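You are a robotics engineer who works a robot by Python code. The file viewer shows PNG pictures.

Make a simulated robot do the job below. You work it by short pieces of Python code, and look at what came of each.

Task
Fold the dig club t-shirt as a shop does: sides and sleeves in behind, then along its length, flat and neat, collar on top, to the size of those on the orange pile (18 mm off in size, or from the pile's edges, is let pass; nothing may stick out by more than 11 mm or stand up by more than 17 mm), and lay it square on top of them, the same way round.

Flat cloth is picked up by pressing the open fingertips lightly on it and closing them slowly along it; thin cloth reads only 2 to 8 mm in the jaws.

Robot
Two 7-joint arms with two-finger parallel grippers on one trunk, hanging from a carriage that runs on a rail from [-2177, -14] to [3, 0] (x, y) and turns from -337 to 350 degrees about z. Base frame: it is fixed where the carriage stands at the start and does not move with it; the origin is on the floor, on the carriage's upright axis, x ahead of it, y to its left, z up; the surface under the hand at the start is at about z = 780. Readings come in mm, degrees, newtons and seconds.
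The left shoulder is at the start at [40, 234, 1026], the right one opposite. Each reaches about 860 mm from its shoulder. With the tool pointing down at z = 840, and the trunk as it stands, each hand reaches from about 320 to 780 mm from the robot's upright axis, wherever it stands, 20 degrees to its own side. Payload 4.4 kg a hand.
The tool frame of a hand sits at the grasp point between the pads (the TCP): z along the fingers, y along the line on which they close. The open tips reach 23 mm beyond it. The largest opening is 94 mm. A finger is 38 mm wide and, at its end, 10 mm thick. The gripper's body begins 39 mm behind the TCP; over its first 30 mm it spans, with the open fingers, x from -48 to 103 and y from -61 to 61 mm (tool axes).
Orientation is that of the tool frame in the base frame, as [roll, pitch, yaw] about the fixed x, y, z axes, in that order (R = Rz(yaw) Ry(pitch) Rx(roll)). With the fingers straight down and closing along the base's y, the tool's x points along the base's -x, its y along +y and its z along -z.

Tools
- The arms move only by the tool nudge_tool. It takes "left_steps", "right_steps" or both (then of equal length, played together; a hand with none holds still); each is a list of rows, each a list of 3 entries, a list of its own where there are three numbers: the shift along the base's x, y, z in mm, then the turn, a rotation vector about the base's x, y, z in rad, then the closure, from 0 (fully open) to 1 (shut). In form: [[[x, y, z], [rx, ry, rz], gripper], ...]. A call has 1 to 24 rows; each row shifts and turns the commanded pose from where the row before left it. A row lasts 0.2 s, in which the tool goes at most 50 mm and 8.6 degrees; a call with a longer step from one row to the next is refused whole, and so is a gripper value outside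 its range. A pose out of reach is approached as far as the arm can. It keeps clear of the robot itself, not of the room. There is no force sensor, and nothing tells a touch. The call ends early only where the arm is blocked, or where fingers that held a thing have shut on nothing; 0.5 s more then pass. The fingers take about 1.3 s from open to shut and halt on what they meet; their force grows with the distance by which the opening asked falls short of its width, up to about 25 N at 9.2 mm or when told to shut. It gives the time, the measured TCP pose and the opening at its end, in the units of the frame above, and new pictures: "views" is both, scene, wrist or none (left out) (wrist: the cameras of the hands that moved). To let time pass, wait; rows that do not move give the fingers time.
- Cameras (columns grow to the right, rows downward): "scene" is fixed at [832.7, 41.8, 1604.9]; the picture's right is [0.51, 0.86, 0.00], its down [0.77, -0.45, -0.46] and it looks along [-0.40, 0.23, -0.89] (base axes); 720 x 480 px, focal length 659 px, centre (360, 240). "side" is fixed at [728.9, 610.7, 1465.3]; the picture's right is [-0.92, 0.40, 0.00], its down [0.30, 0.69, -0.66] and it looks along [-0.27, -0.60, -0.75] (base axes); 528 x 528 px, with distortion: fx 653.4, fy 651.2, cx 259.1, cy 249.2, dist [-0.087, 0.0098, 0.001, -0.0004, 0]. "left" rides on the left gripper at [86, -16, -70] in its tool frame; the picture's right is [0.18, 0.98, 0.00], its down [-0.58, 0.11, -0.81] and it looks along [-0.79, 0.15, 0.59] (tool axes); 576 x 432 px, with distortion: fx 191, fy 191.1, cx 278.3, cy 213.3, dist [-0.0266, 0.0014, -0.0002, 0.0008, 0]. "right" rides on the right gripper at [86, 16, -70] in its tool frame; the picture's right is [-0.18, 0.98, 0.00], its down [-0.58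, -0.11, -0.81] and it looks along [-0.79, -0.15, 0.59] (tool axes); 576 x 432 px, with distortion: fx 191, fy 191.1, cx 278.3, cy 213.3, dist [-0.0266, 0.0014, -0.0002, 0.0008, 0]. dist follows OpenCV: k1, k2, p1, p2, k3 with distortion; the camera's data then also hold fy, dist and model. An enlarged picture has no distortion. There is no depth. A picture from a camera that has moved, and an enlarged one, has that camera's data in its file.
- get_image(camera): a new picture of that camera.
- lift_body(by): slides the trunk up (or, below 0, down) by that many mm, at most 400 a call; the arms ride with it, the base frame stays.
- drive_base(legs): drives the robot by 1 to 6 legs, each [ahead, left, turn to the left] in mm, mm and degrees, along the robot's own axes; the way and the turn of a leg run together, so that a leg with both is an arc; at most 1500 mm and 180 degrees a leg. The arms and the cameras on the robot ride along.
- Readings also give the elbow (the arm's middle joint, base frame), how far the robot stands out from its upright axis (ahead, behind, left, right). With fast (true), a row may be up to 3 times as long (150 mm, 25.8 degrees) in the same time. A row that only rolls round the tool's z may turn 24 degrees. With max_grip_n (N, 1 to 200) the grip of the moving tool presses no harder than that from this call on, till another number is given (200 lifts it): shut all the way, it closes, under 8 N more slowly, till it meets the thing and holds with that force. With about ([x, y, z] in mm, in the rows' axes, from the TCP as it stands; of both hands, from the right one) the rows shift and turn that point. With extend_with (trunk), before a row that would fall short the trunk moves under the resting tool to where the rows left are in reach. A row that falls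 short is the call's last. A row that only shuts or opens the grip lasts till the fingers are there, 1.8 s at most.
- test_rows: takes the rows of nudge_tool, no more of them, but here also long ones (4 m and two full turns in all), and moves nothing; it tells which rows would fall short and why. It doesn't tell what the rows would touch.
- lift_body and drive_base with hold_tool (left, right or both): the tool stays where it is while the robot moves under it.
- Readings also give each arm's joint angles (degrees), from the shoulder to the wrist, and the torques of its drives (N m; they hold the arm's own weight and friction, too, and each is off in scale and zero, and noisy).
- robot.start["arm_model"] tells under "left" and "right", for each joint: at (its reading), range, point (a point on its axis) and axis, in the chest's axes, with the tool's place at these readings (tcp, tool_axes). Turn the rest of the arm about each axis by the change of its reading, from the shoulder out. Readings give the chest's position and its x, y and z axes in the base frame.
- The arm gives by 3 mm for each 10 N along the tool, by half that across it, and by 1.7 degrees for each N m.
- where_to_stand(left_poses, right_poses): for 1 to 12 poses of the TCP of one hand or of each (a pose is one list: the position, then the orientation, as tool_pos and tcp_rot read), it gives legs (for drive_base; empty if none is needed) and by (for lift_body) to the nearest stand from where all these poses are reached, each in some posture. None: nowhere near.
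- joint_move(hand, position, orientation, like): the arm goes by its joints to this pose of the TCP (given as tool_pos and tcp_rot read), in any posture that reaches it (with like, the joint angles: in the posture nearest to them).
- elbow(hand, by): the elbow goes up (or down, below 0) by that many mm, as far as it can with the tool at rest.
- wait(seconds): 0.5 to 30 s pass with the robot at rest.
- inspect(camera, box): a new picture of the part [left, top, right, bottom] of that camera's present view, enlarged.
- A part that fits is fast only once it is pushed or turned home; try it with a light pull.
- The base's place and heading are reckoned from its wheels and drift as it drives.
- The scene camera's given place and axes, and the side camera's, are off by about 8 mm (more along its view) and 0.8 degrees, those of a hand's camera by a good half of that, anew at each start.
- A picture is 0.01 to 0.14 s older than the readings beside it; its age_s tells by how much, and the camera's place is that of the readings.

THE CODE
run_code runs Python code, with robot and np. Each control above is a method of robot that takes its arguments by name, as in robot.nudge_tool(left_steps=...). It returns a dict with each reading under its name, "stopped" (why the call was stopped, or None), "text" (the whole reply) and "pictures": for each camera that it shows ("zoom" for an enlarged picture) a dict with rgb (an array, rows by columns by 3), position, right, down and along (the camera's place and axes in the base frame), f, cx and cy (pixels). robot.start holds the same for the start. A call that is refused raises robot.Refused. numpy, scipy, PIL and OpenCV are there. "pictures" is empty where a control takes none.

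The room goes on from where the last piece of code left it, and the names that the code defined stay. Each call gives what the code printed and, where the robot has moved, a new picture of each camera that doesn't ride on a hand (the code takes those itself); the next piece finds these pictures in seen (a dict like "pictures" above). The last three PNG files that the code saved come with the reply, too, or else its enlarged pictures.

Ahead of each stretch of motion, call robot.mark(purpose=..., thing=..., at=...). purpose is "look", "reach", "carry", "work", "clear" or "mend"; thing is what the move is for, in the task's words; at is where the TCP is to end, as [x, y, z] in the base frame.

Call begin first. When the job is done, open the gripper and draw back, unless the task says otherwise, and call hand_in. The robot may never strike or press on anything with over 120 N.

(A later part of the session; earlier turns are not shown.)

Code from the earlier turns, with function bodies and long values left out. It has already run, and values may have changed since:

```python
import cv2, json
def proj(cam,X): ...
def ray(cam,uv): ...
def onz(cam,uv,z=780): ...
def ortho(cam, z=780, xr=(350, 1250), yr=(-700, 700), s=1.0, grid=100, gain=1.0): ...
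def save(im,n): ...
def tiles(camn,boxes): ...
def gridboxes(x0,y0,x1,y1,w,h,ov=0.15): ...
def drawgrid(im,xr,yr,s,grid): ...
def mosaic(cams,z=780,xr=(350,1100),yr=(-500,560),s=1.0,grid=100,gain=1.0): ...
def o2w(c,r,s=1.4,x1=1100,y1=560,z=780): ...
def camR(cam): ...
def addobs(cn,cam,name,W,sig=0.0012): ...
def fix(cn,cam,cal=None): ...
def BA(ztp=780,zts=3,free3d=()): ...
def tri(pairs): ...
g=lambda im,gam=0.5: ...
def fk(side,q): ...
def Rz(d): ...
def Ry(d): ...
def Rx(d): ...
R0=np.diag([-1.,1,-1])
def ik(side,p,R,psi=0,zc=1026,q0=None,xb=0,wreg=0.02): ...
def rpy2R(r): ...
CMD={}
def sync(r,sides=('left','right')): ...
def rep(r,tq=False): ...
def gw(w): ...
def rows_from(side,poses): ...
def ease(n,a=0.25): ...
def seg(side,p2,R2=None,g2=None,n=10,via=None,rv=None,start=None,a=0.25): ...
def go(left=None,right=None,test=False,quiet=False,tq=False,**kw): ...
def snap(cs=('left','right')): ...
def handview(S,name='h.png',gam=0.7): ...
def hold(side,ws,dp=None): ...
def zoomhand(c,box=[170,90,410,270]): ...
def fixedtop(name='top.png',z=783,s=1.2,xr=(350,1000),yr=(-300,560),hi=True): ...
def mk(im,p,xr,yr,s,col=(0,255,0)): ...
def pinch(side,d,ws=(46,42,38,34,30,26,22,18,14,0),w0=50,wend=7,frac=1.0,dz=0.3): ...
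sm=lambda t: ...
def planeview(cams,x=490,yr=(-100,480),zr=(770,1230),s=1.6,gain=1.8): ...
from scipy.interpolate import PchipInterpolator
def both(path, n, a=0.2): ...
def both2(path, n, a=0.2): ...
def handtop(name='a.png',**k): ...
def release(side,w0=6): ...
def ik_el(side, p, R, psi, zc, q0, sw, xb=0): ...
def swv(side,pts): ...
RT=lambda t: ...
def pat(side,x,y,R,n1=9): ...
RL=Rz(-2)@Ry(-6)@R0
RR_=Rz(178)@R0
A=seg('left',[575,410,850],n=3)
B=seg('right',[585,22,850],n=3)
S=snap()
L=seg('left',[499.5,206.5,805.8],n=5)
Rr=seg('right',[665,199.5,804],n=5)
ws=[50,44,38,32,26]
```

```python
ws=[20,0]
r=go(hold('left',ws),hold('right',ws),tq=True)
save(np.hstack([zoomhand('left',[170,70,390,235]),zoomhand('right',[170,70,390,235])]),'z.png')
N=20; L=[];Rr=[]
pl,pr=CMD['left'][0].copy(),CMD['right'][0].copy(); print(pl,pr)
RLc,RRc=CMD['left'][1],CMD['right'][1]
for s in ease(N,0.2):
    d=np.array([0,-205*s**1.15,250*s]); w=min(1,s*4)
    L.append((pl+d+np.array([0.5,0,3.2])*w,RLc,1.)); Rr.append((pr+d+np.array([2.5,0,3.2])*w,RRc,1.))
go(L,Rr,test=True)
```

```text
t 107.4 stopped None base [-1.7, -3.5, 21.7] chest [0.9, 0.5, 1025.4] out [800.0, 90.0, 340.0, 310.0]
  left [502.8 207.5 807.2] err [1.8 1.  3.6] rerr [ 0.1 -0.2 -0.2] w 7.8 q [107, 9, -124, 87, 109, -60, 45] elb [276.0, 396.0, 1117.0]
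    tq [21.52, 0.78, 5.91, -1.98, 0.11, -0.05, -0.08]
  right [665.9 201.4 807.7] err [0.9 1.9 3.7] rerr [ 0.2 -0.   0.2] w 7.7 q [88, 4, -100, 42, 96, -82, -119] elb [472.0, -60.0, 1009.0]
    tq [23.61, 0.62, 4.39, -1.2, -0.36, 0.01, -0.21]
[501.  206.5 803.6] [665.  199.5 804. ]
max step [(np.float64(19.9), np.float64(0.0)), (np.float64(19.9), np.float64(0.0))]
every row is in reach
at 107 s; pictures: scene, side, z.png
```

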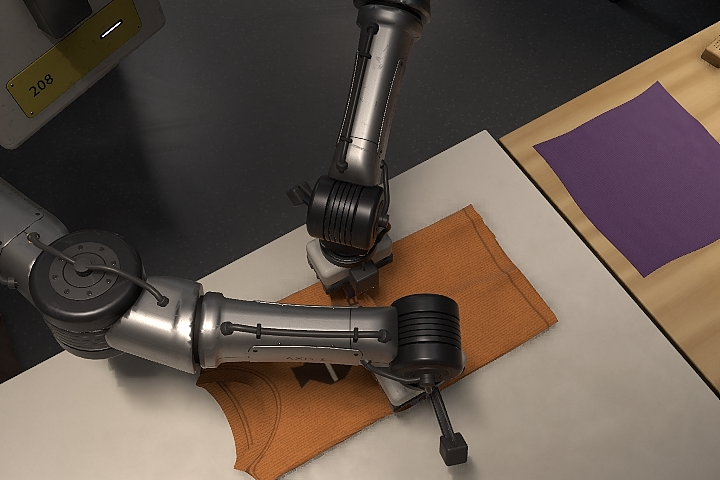

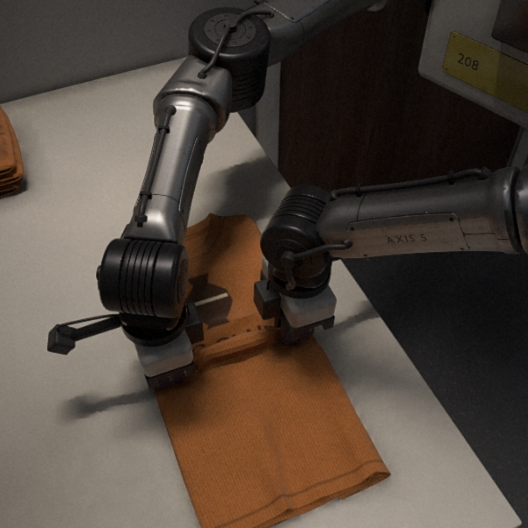

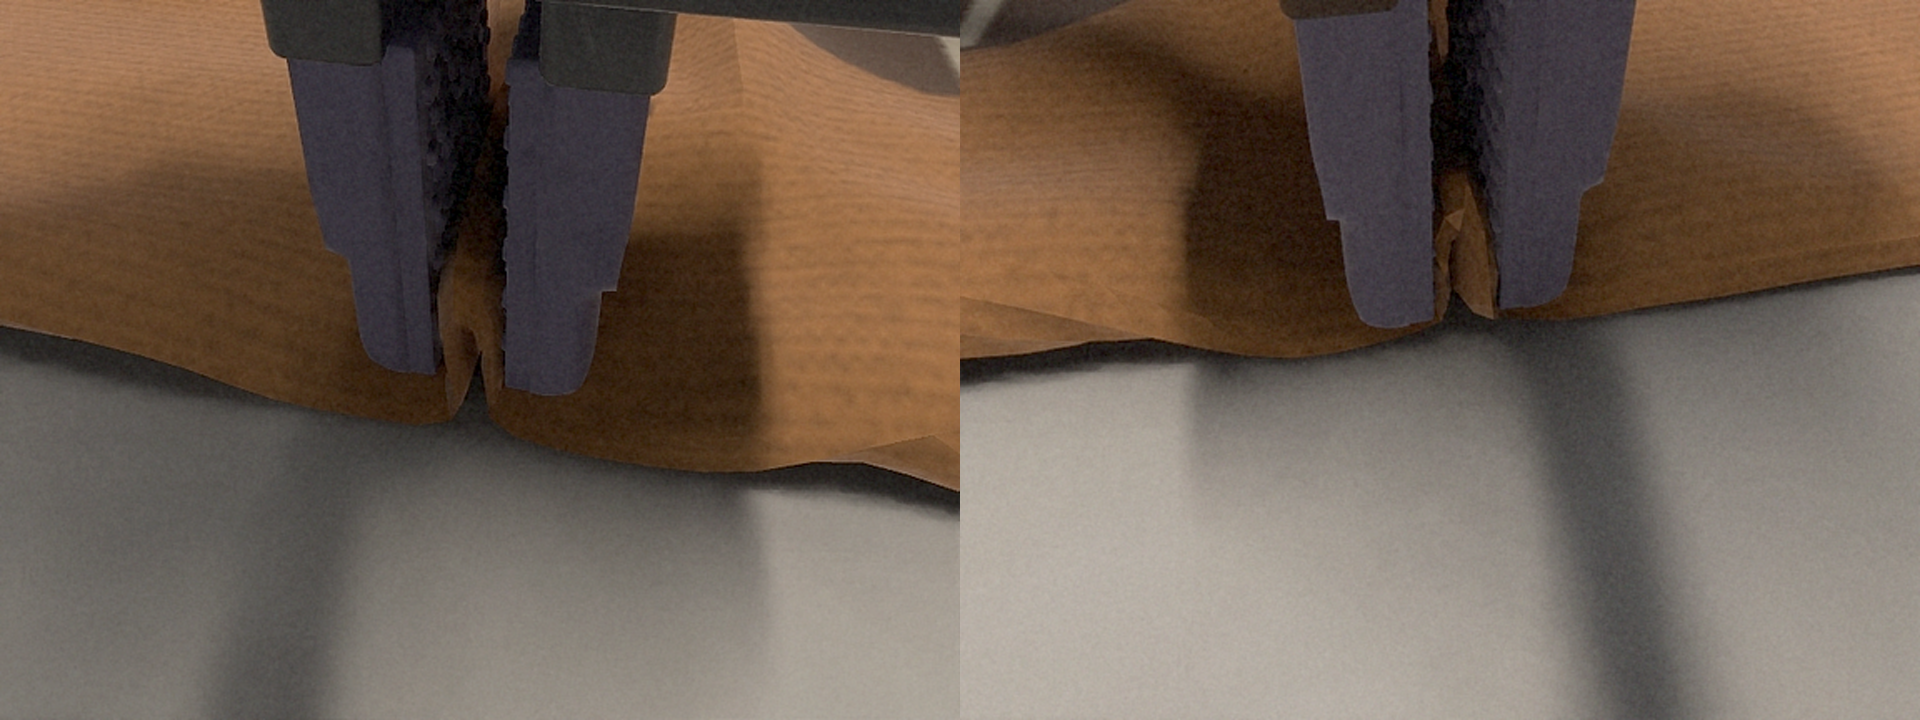

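```python
robot.mark(purpose='work',thing='dig club t-shirt (fold along its length: hem half behind the collar half)',at=[667,-5,1057])
r=go(L,Rr,tq=True)
save(np.hstack([zoomhand('left',[130,0,430,225]),zoomhand('right',[130,0,430,225])]),'z.png')
def fz(c,box,gam=.6,size=720):
    z=robot.inspect(camera=c,box=box)['pictures']['zoom']; im=g(z['rgb'],gam); return cv2.resize(im,None,fx=size/im.shape[0],fy=size/im.shape[0],interpolation=cv2.INTER_CUBIC)
save(np.hstack([fz('side',[60,20,340,300]),fz('scene',[0,200,420,480])]),'a.png')
```

```text
t 111.8 stopped None base [-1.7, -3.5, 21.7] chest [-0.0, -0.1, 1025.6] out [720.0, 90.0, 300.0, 490.0]
  left [5.017e+02 1.000e+00 1.057e+03] err [ 0.2 -0.5  0.2] rerr [ 0.   0.1 -0.2] w 7.8 q [125, -13, -105, 65, 129, -85, 48] elb [270.0, 236.0, 1223.0]
    tq [20.44, 5.43, 5.96, -5.2, -0.03, 0.04, 0.07]
  right [ 667.2   -5.2 1057.5] err [-0.3  0.3  0.3] rerr [ 0.1 -0.   0.2] w 7.7 q [111, 34, -95, 70, 104, -102, -120] elb [477.0, -260.0, 1142.0]
    tq [23.76, -1.43, 7.63, -1.91, -0.2, 0.06, -0.23]
at 113 s; pictures: scene, side, z.png, a.png
```

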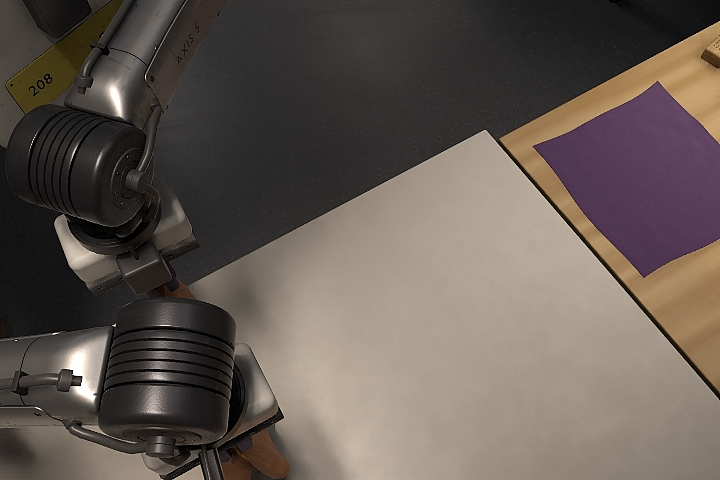

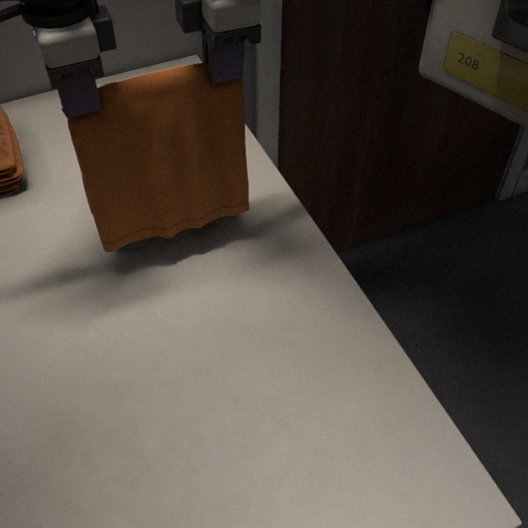

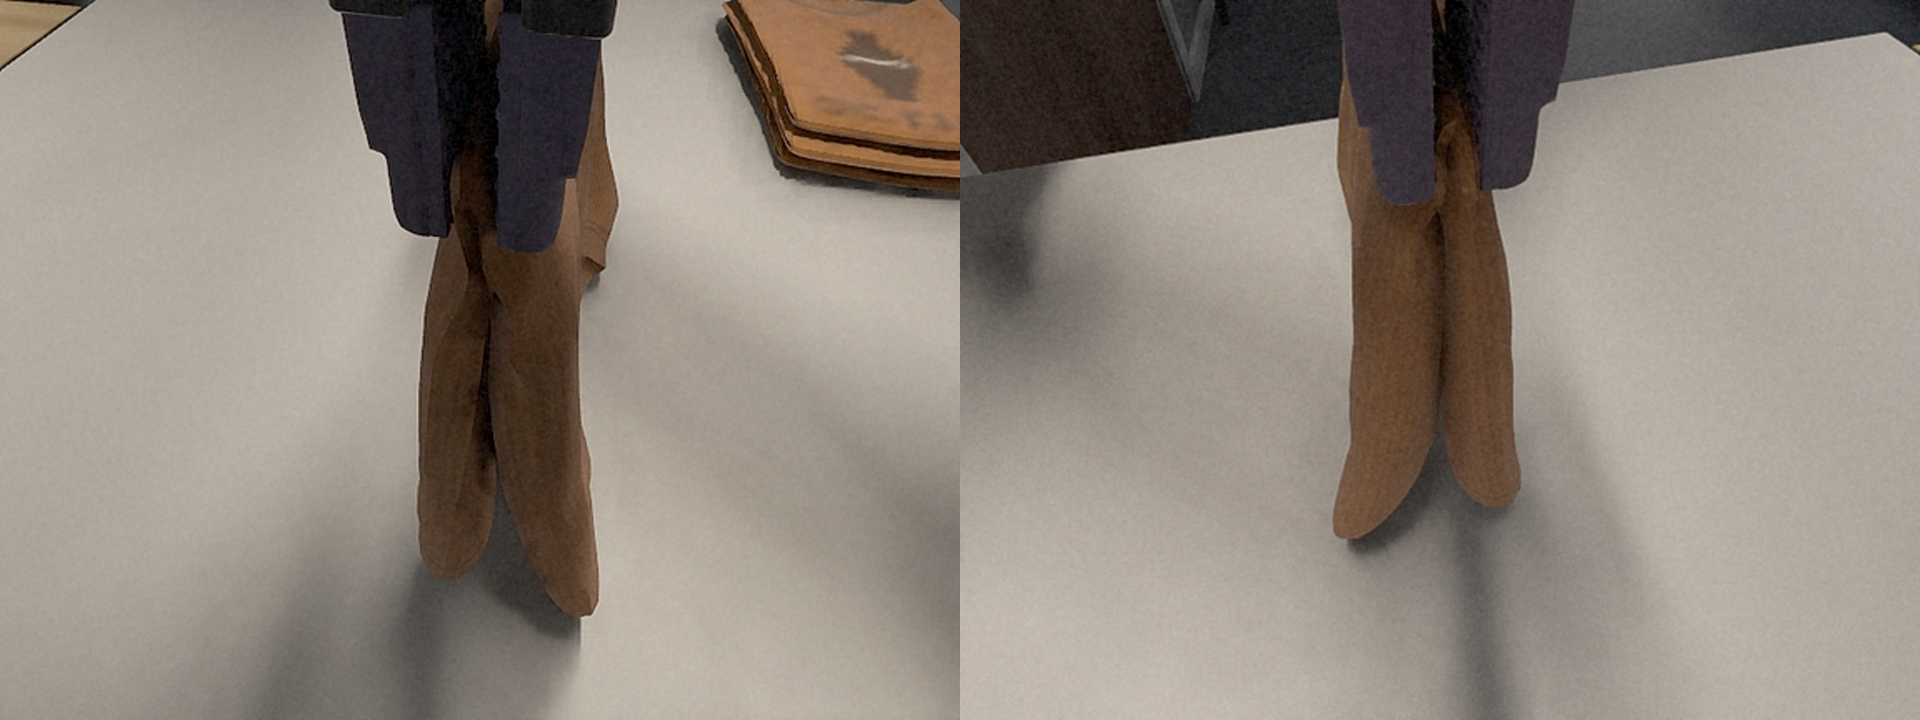

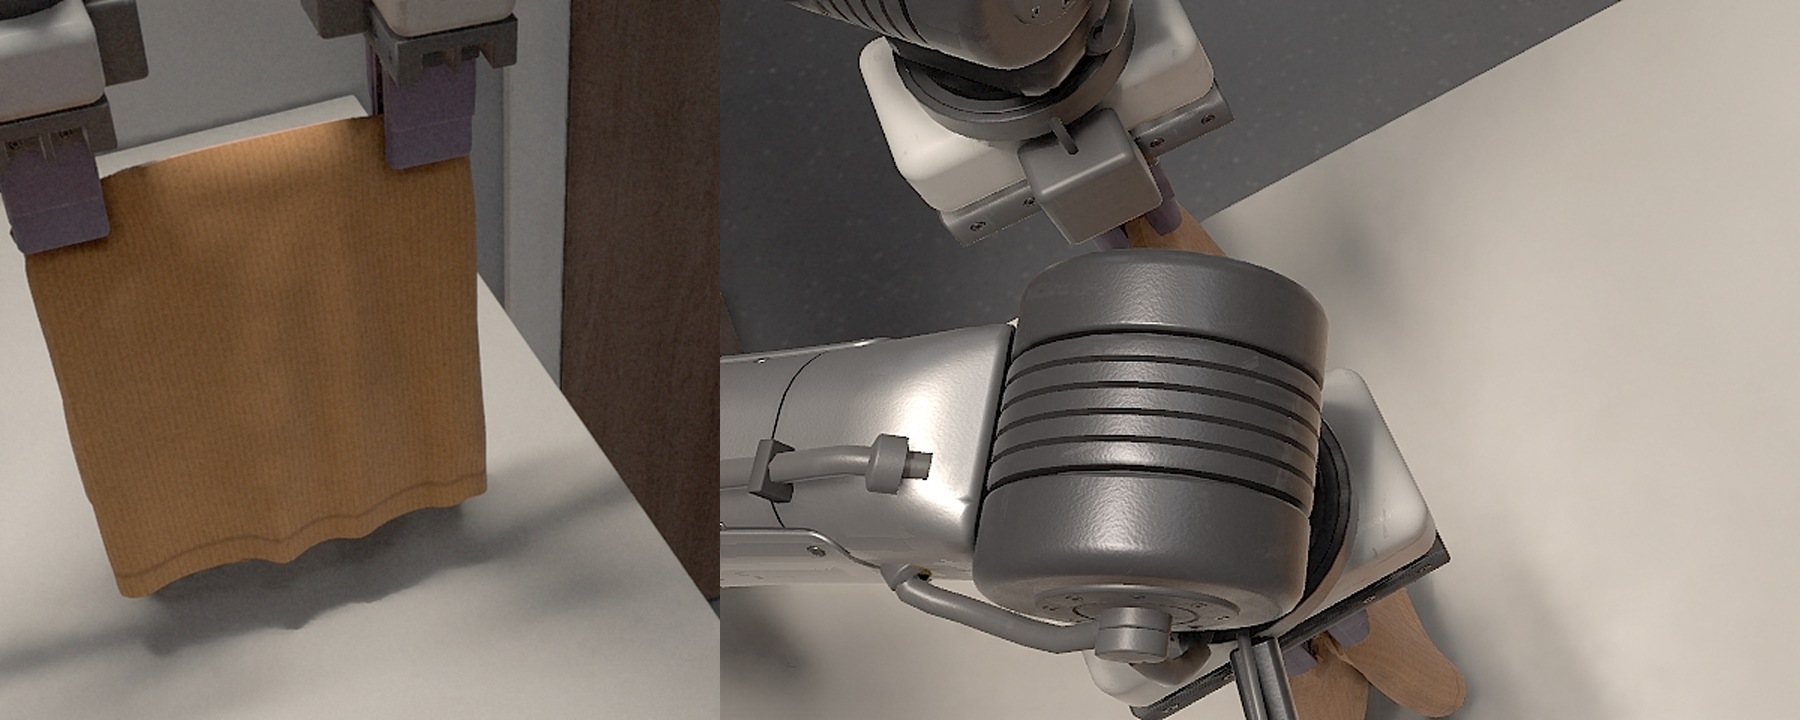

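```python
pl,pr=CMD['left'][0].copy(),CMD['right'][0].copy()
def off(path,n,a=0.2):
    path=np.array(path,float); d=np.r_[0,np.cumsum(np.linalg.norm(np.diff(path,axis=0),axis=1))]; f=PchipInterpolator(d/d[-1],path)
    D=[f(min(s,1.)) for s in ease(n,a)]
    return [(pl+d,RLc,1.) for d in D],[(pr+d,RRc,1.) for d in D]
robot.mark(purpose='work',thing='dig club t-shirt (lay the folded halves together, collar half up)',at=[645,225,868])
L,Rr=off([(0,0,0),(-20,12,-18),(-22,55,-42),(-22,125,-88)],12)
r=go(L,Rr)
save(np.hstack([zoomhand('left',[130,0,430,225]),zoomhand('right',[130,0,430,225])]),'z.png')
```

```text
t 115.5 stopped None base [-1.7, -3.5, 21.7] chest [-0.1, -0.0, 1024.5] out [750.0, 90.0, 310.0, 410.0]
  left [480.  126.9 968.9] err [0.5 0.4 0.1] rerr [ 0.   0.1 -0.2] w 7.8 q [121, 5, -113, 88, 122, -73, 49] elb [255.0, 356.0, 1207.0]
  right [645.4 120.3 969.3] err [-0.1  0.8  0.1] rerr [ 0.  -0.   0.2] w 7.7 q [104, 20, -98, 66, 103, -93, -112] elb [488.0, -166.0, 1109.0]
at 116 s; pictures: scene, side, z.png
```

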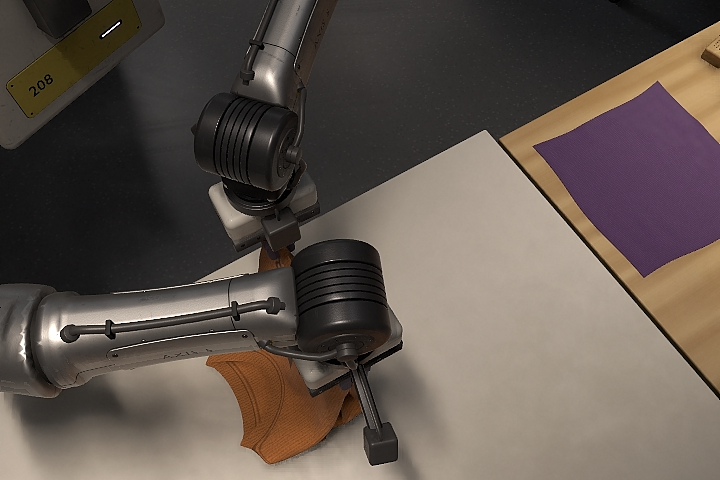

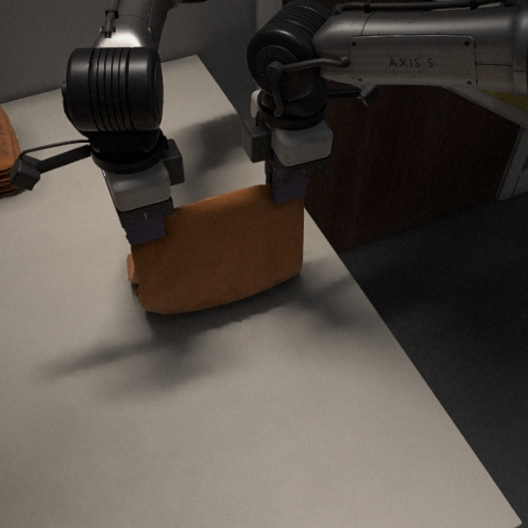

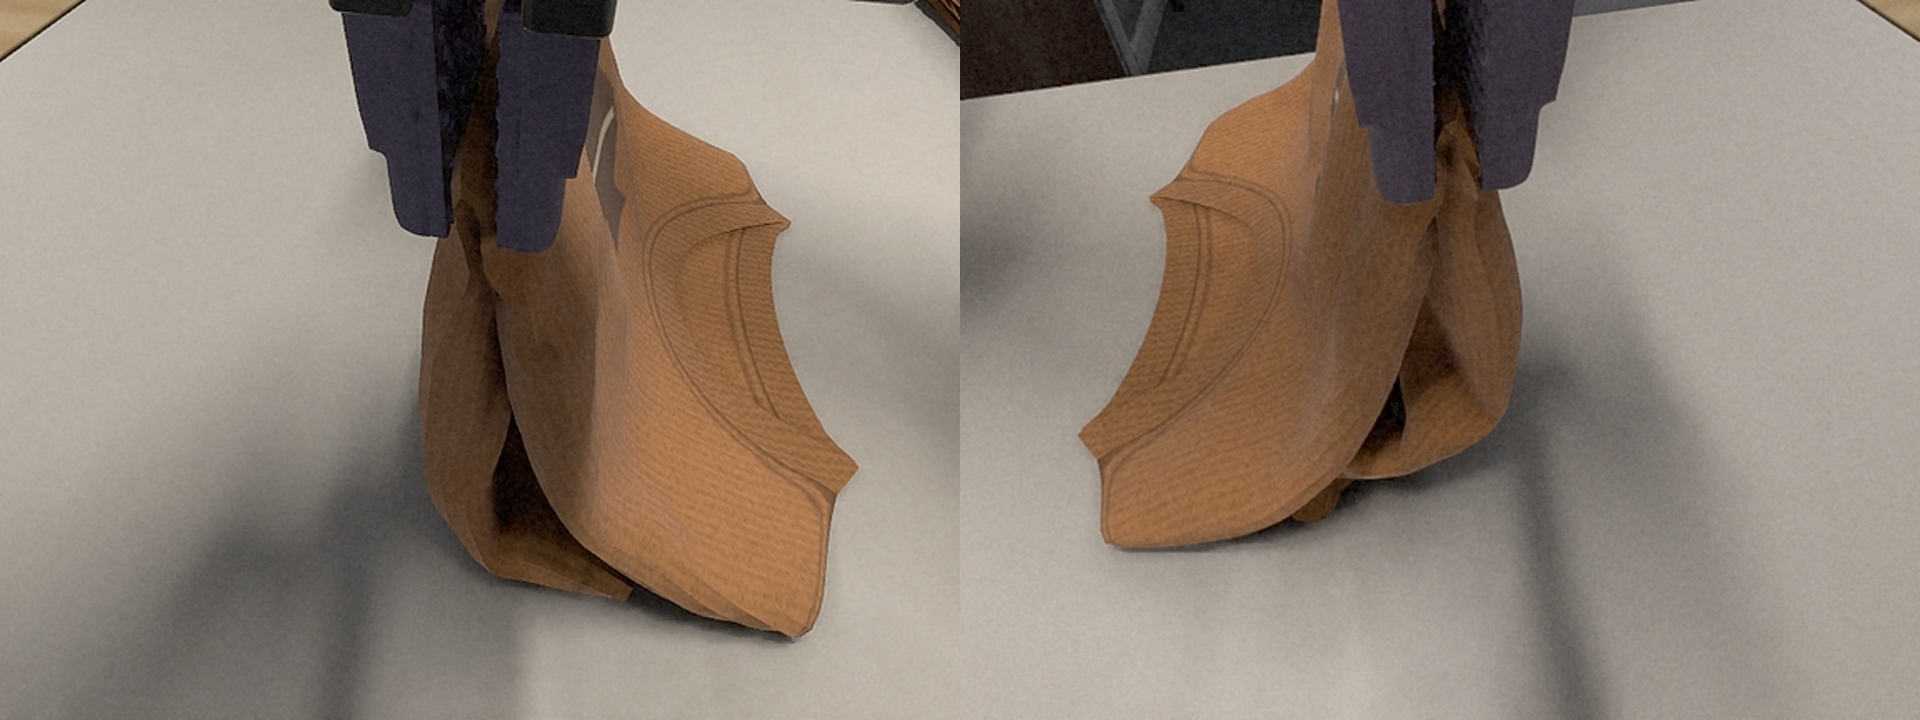

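```python
save(np.hstack([zoomhand('right',[235,40,385,152]),zoomhand('left',[170,15,320,127])]),'z.png')
save(np.hstack([fz('side',[105,230,205,330]),fz('scene',[230,370,395,480])]),'a.png')
kw=dict(z=785,xr=(420,720),yr=(-100,200),s=3,grid=50,gain=1.7)
save(np.hstack([mosaic([fix(c,k) for k in tiles(c,gridboxes(130,0,430,200,144,108))],**kw) for c in ('left','right')]),'b.png')
```

```text
at 116 s; pictures: z.png, a.png, b.png
```

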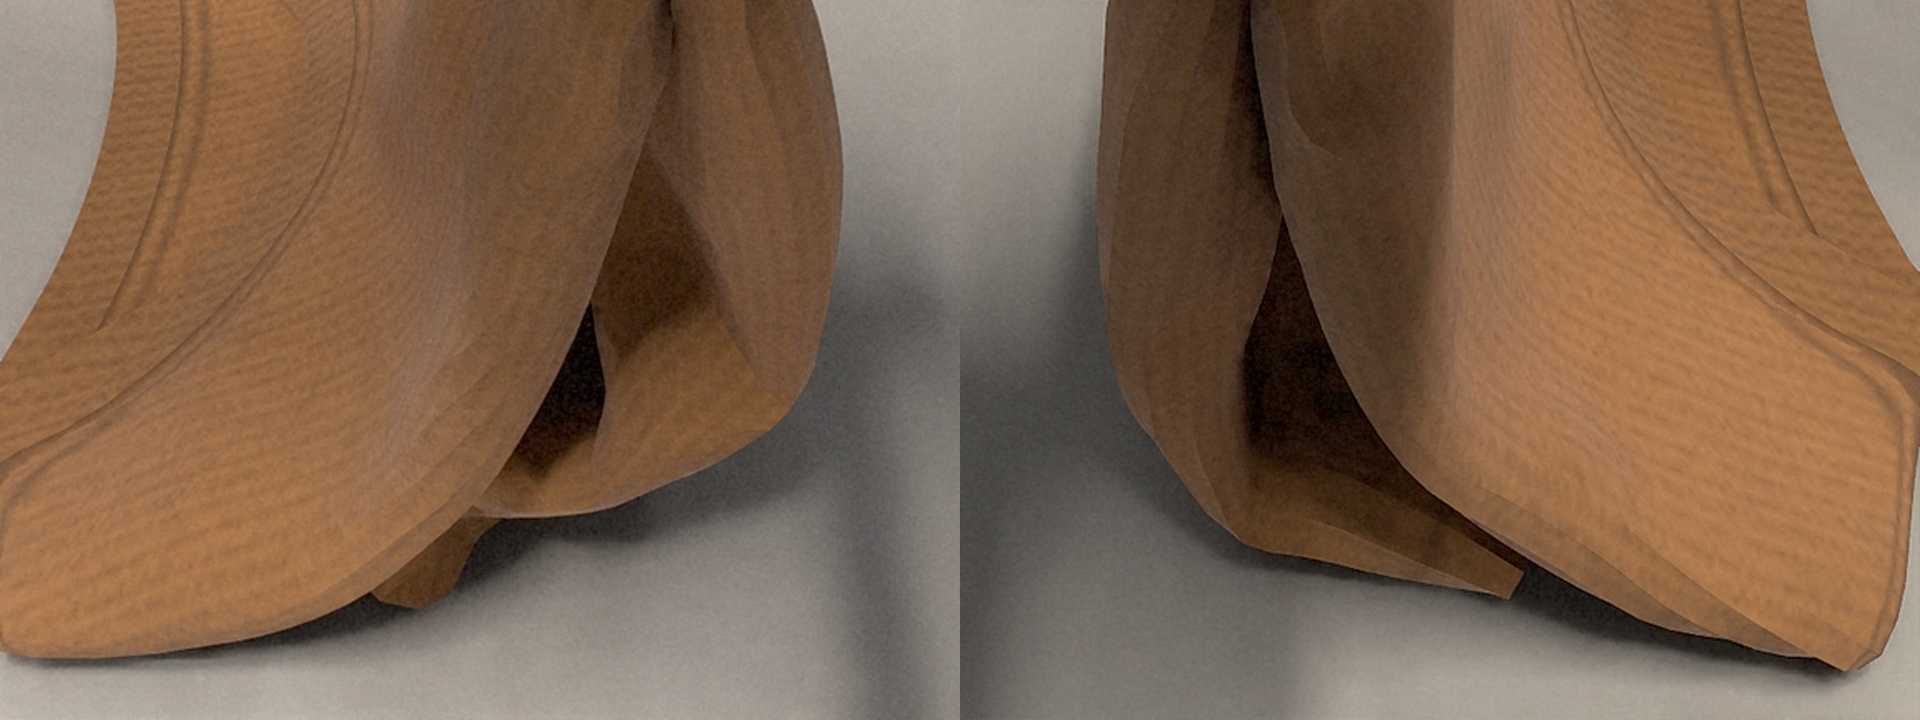

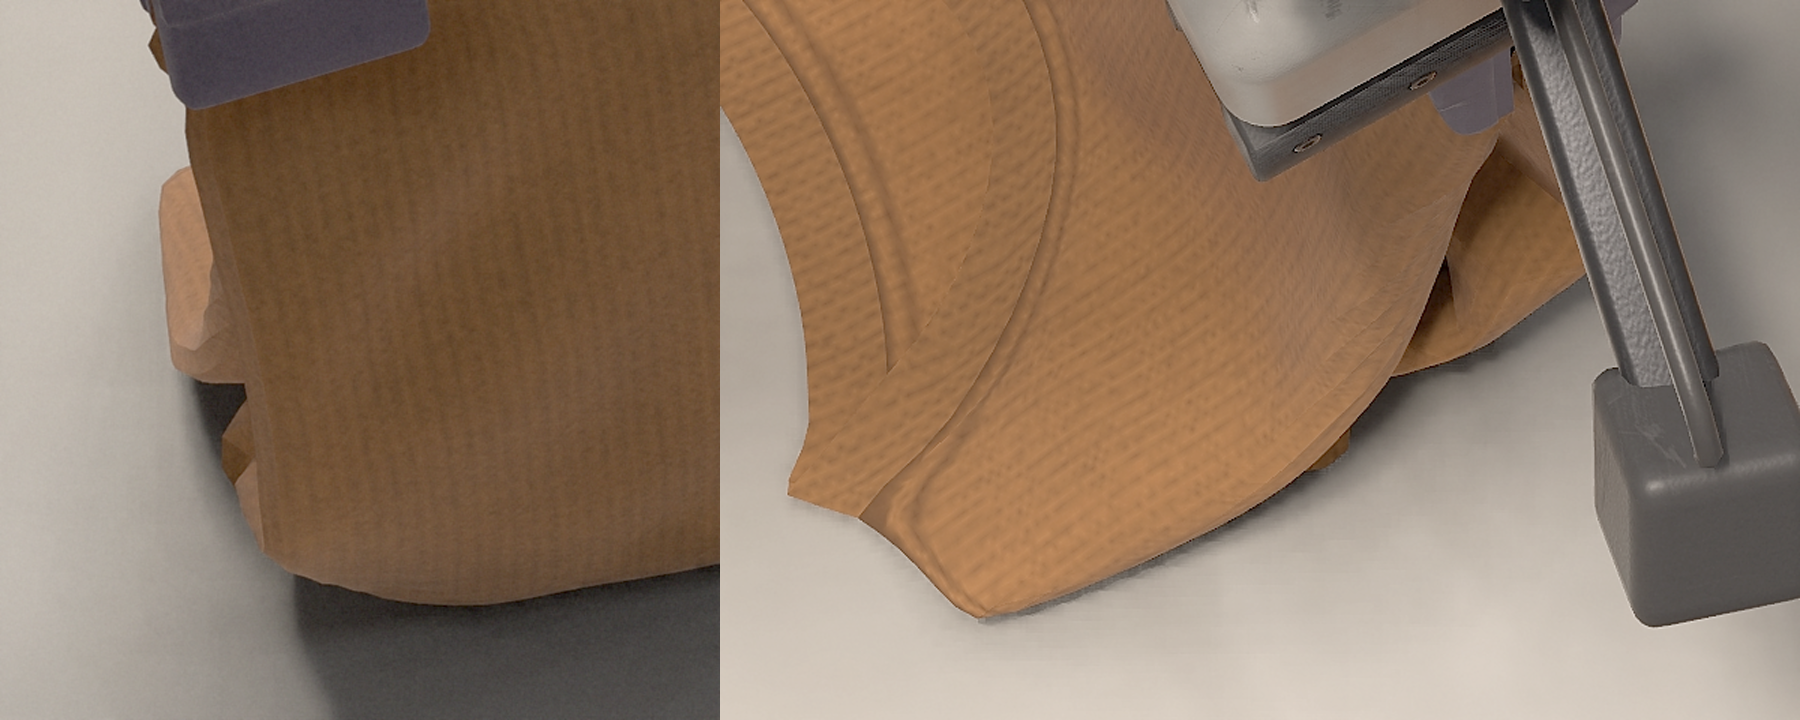

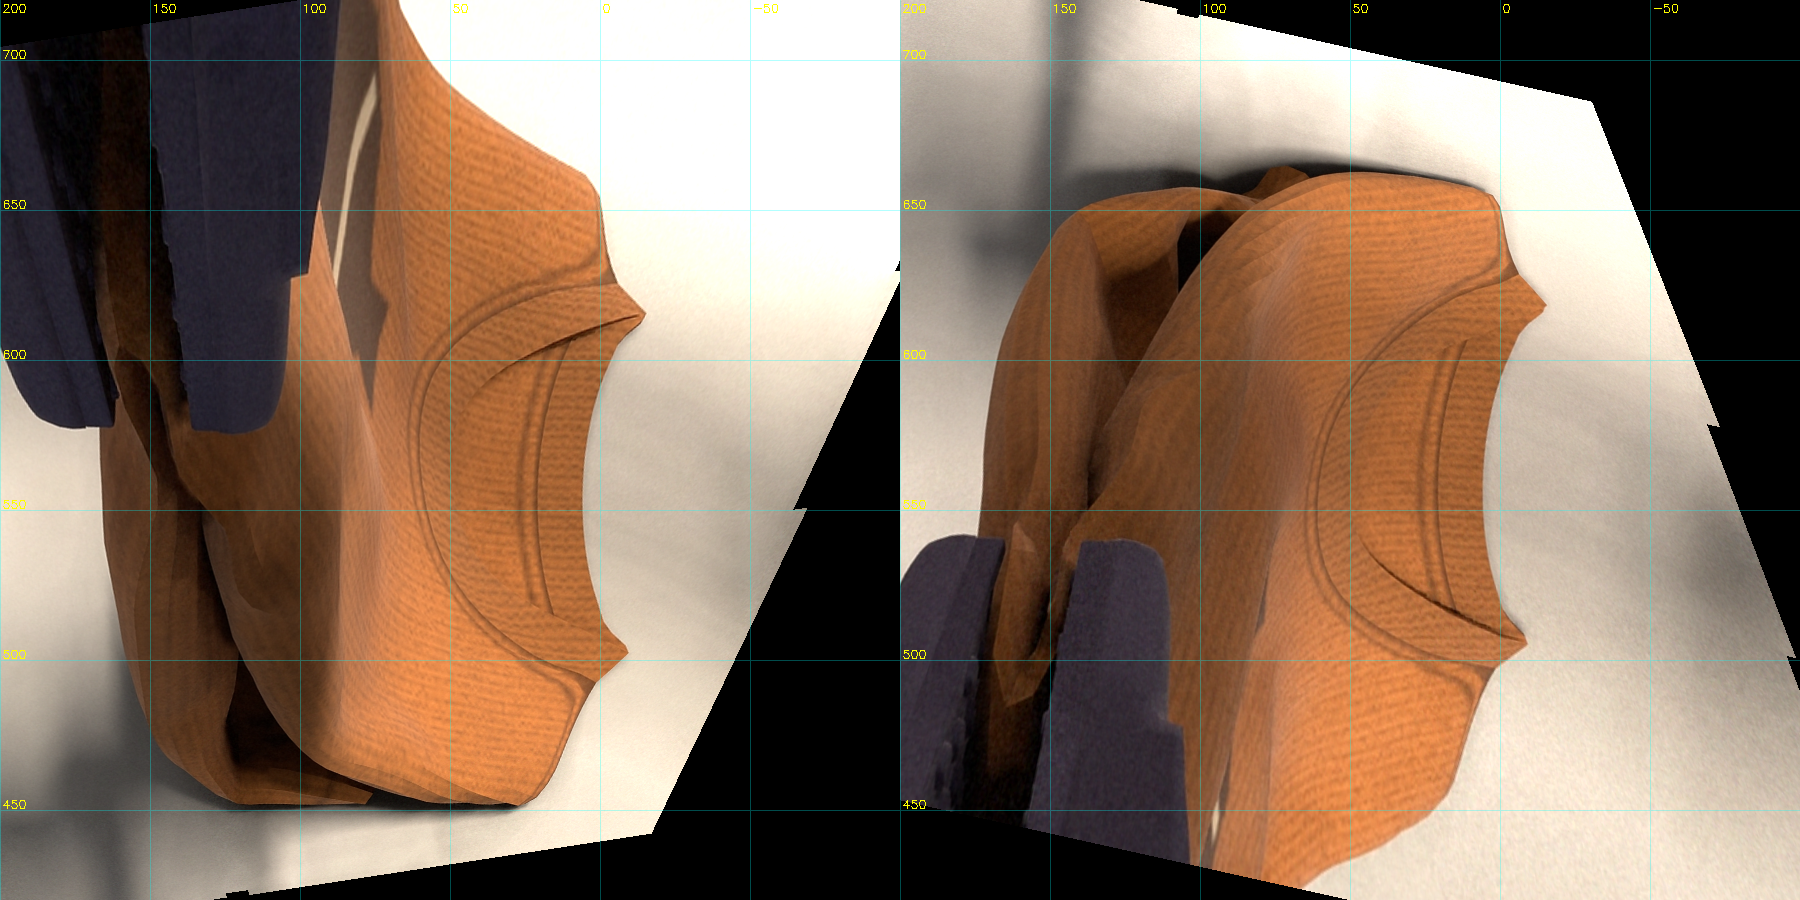

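```python
L,Rr=off([(-22,125,-88),(-22,185,-135),(-22,236,-185)],11)
r=go(L,Rr)
save(np.hstack([zoomhand('left',[130,0,470,255]),zoomhand('right',[110,0,450,255])]),'z.png')
kw=dict(z=788,xr=(420,720),yr=(-20,280),s=3,grid=50,gain=1.7)
save(np.hstack([mosaic([fix(c,k) for k in tiles(c,gridboxes(30,0,540,250,192,144))],**kw) for c in ('left','right')]),'b.png')
```

```text
t 118.5 stopped None base [-1.7, -3.5, 21.7] chest [-0.1, 0.2, 1025.0] out [790.0, 90.0, 390.0, 290.0]
  left [479.5 238.6 872. ] err [0.  1.1 0.2] rerr [ 0.   0.1 -0.2] w 7.8 q [114, 16, -122, 94, 112, -64, 43] elb [241.0, 430.0, 1158.0]
  right [645.4 231.3 872.1] err [-0.1  0.8 -0.1] rerr [ 0.1 -0.   0.2] w 7.7 q [94, 1, -98, 41, 98, -87, -117] elb [462.0, -39.0, 1044.0]
at 119 s; pictures: scene, side, z.png, b.png
```

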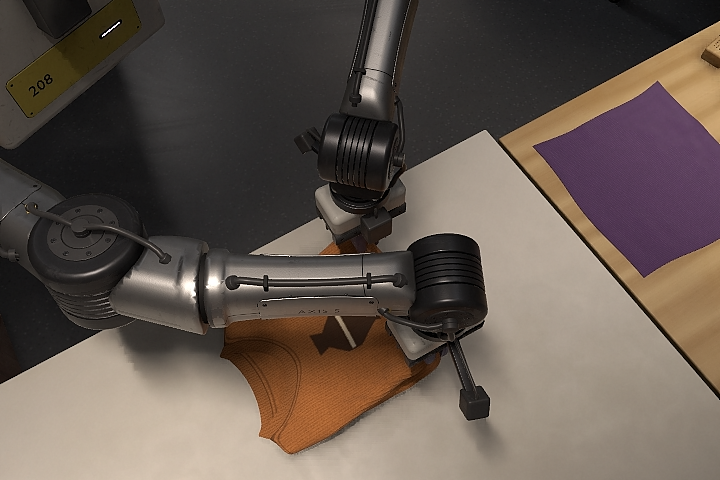

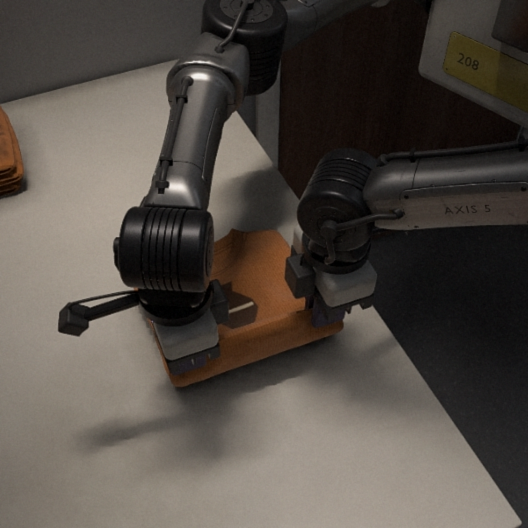

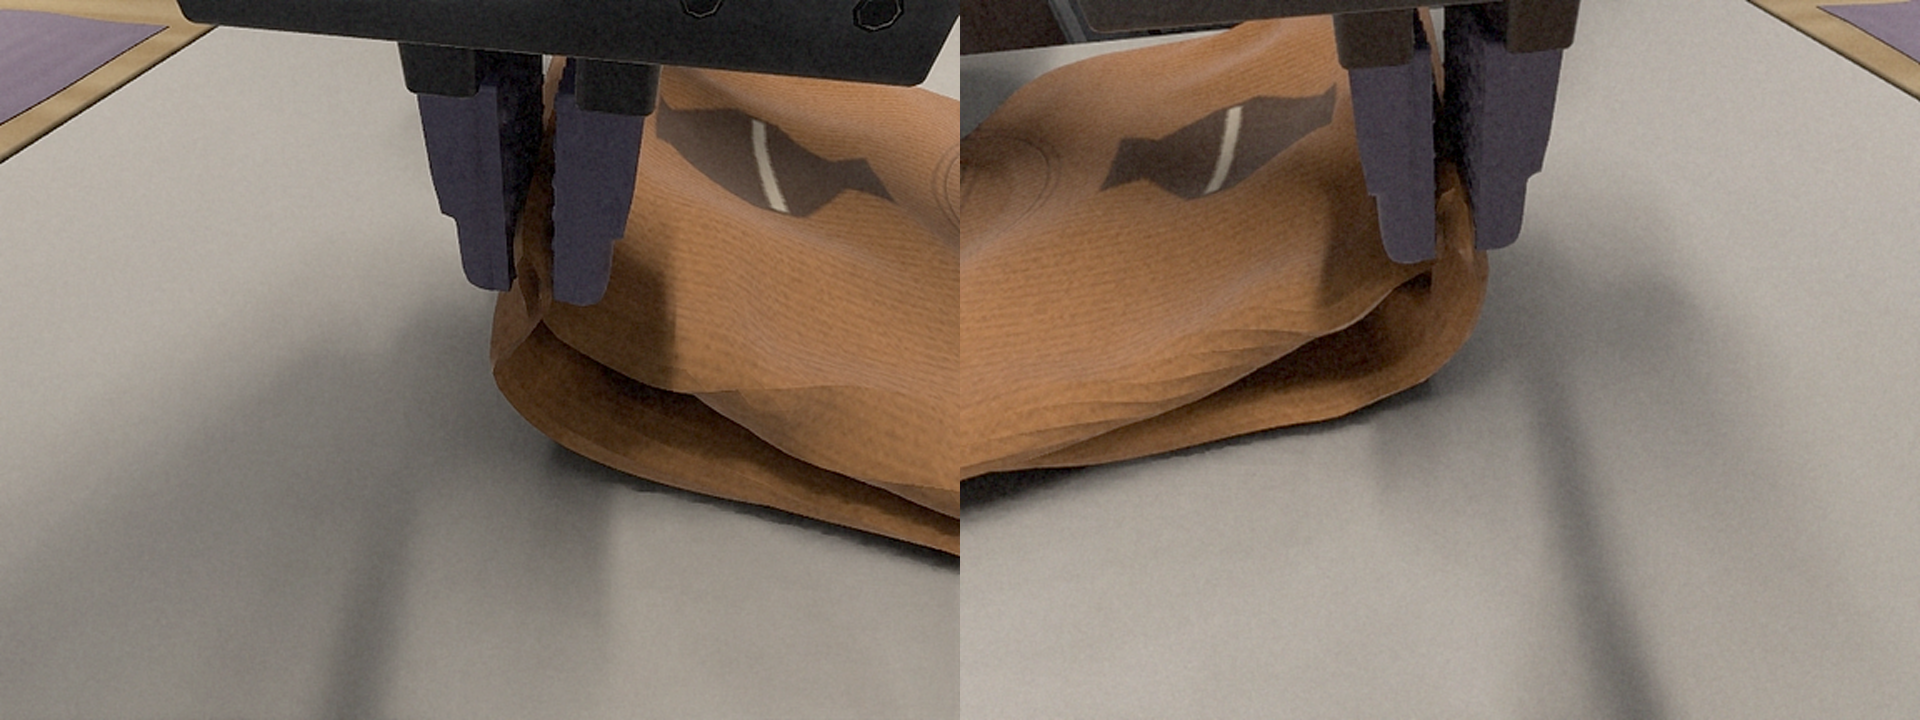

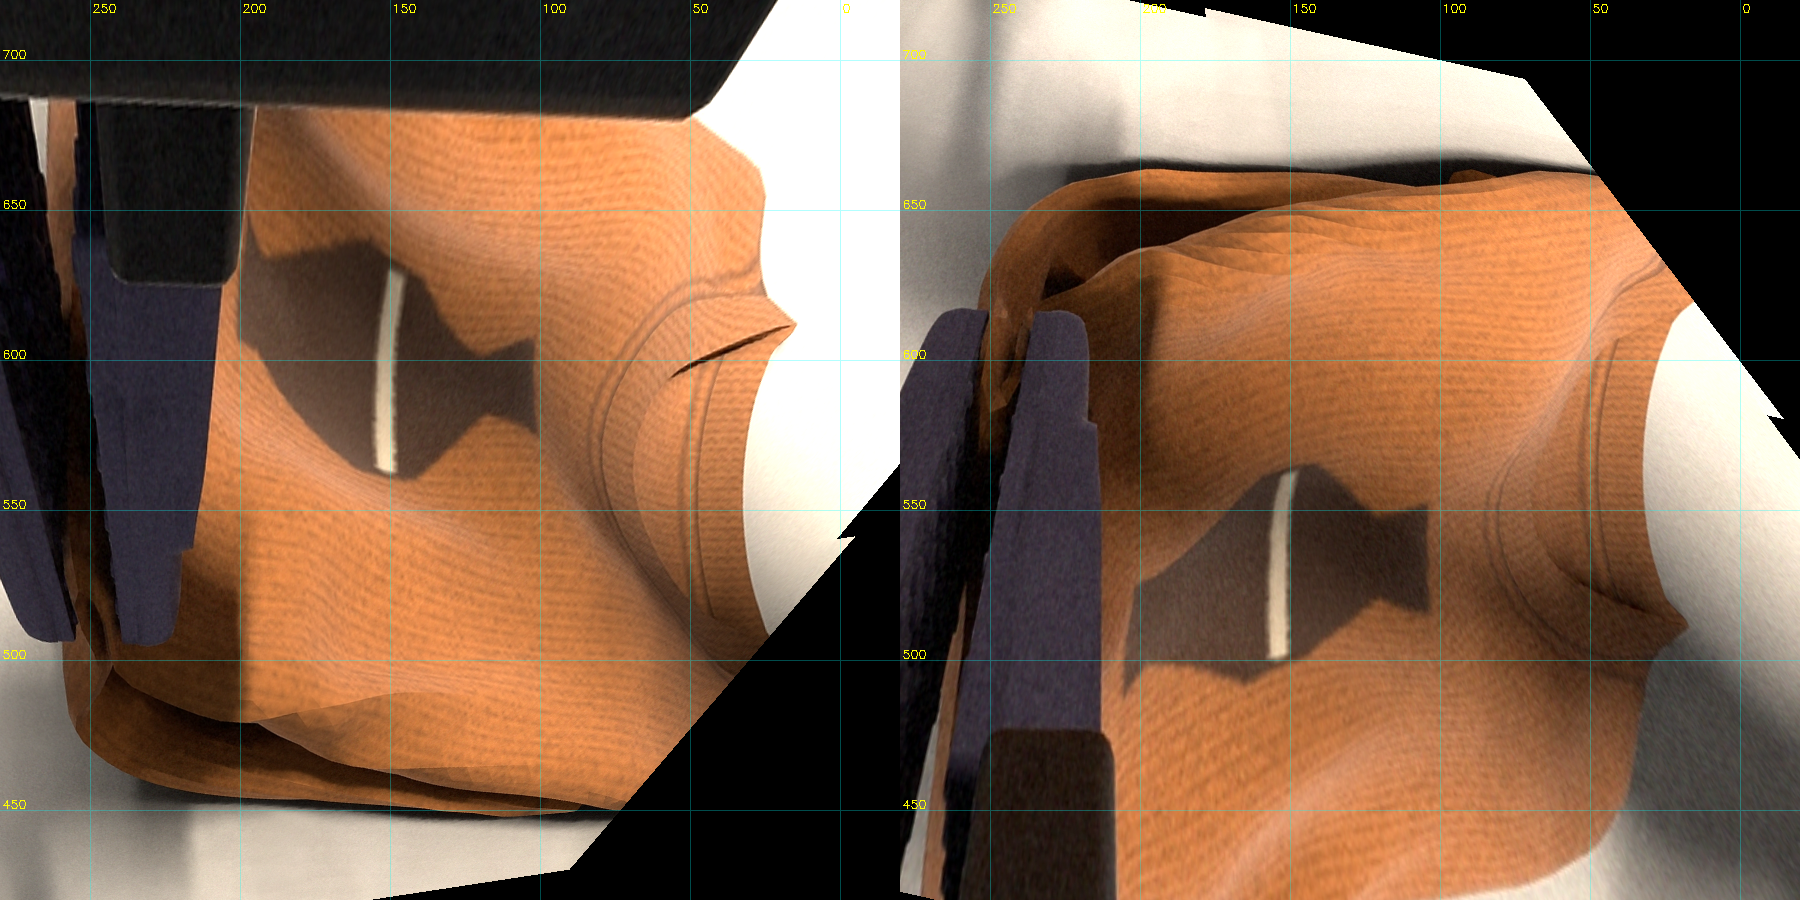

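```python
robot.mark(purpose='reach',thing='dig club t-shirt (centre of the fold, to carry it to the pile)',at=[558,233,862])
r=go(right=hold('right',[20,42]))
save(np.hstack([zoomhand('right',[110,0,450,255]),fz('side',[130,250,370,430],size=720)[:, :960]]),'z.png')
```

```text
t 119.6 stopped None base [-1.7, -3.5, 21.7] chest [-0.0, -0.0, 1025.0] out [790.0, 90.0, 390.0, 290.0]
  left [479.6 237.7 871.9] err [0.1 0.2 0.1] rerr [ 0.   0.1 -0.2] w 7.8 q [114, 16, -122, 94, 112, -64, 43] elb [241.0, 429.0, 1158.0]
  right [645.7 230.7 871.9] err [ 0.2  0.2 -0.3] rerr [ 0.  -0.   0.2] w 41.8 q [94, 1, -98, 41, 98, -87, -117] elb [462.0, -40.0, 1044.0]
at 120 s; pictures: scene, side, z.png
```

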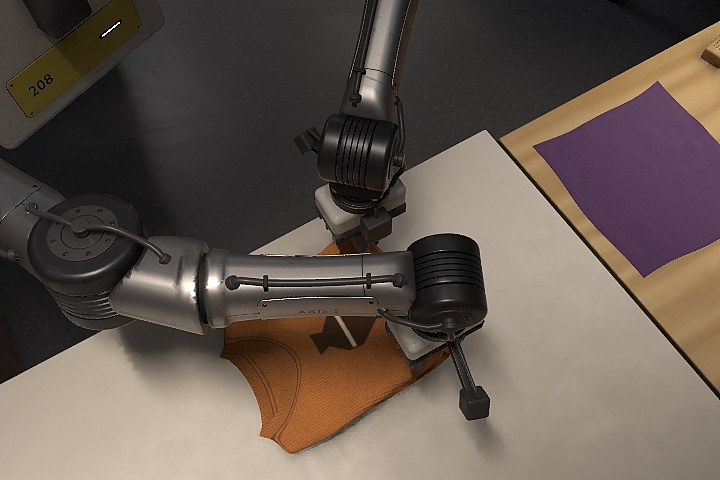

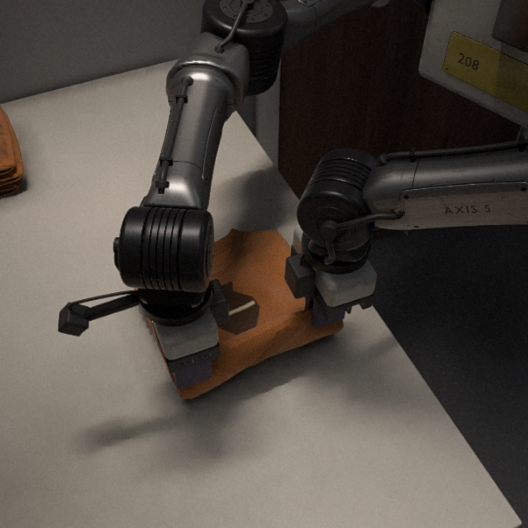

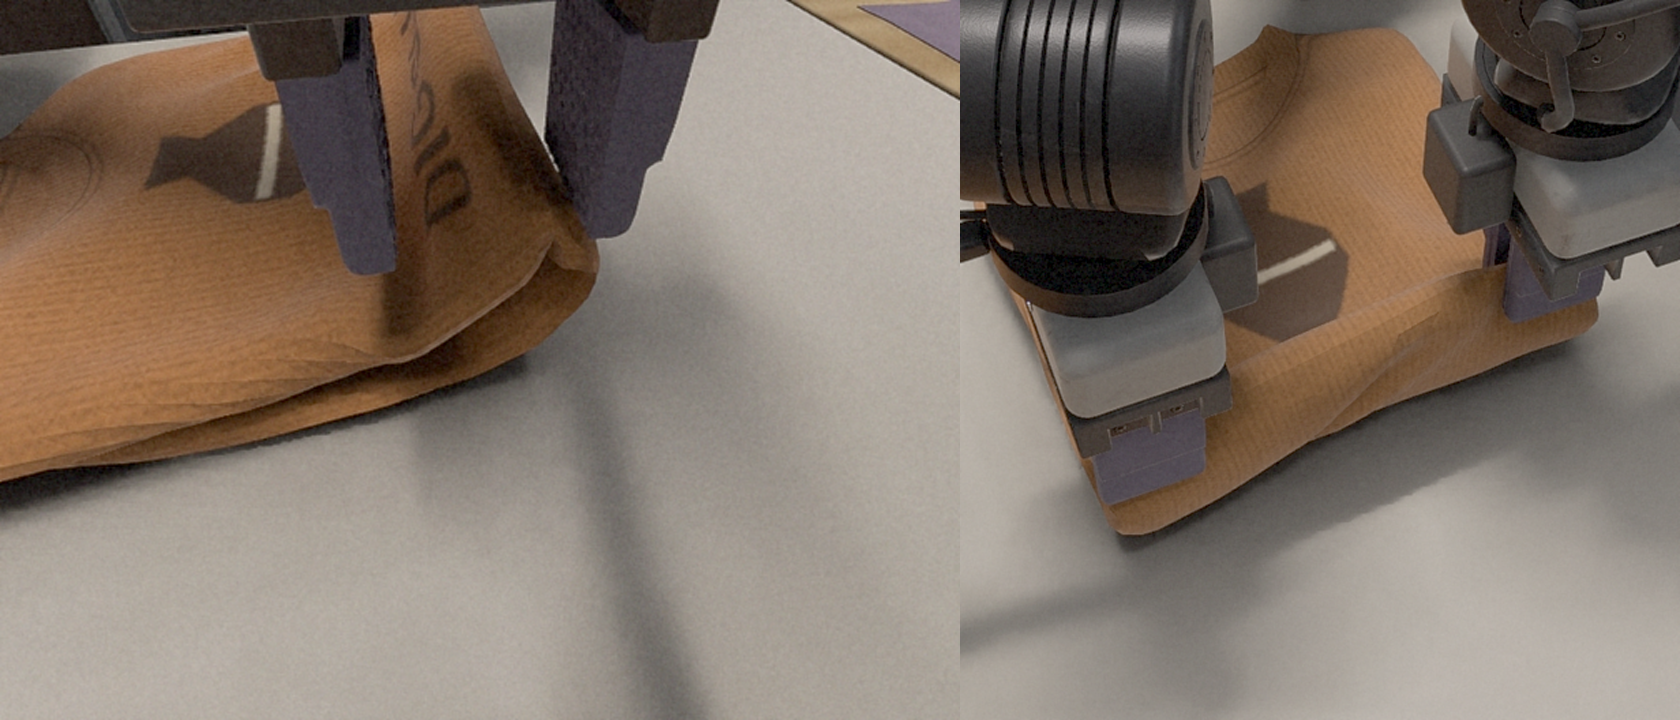

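```python
zs=robot.inspect(camera='side',box=[160,270,350,420])['pictures']['zoom']; zr=robot.inspect(camera='right',box=[190,90,370,225])['pictures']['zoom']
zl=robot.inspect(camera='left',box=[190,90,370,225])['pictures']['zoom']
a=cv2.resize(g(zs['rgb'],.6),None,fx=1.5,fy=1.5); b=cv2.resize(g(zr['rgb'],.6),None,fx=1.5,fy=1.5)
def draw(im,cam,pts,k=1.5,col=(0,255,0)):
    for X in pts:
        u=(proj(cam,np.array(X,float))+.5)*k-.5; cv2.circle(im,(int(round(u[0])),int(round(u[1]))),3,col,-1)
for z_,col in ((870,(0,255,0)),(855,(0,255,255)),(840,(255,0,255))):
    pts=[(x,240,z_) for x in (520,560,600,640)]
    draw(a,fix('side',zs),pts,col=col); draw(b,fix('right',zr),pts,col=col)
save(np.hstack([a[:652],np.pad(b,((0,max(0,a[:652].shape[0]-b.shape[0])),(0,0),(0,0)))[:a[:652].shape[0]]]),'a.png')
save(cv2.resize(g(zl['rgb'][::-1,::-1],.6),None,fx=1.5,fy=1.5),'b.png')
```

```text
at 120 s; pictures: a.png, b.png
```

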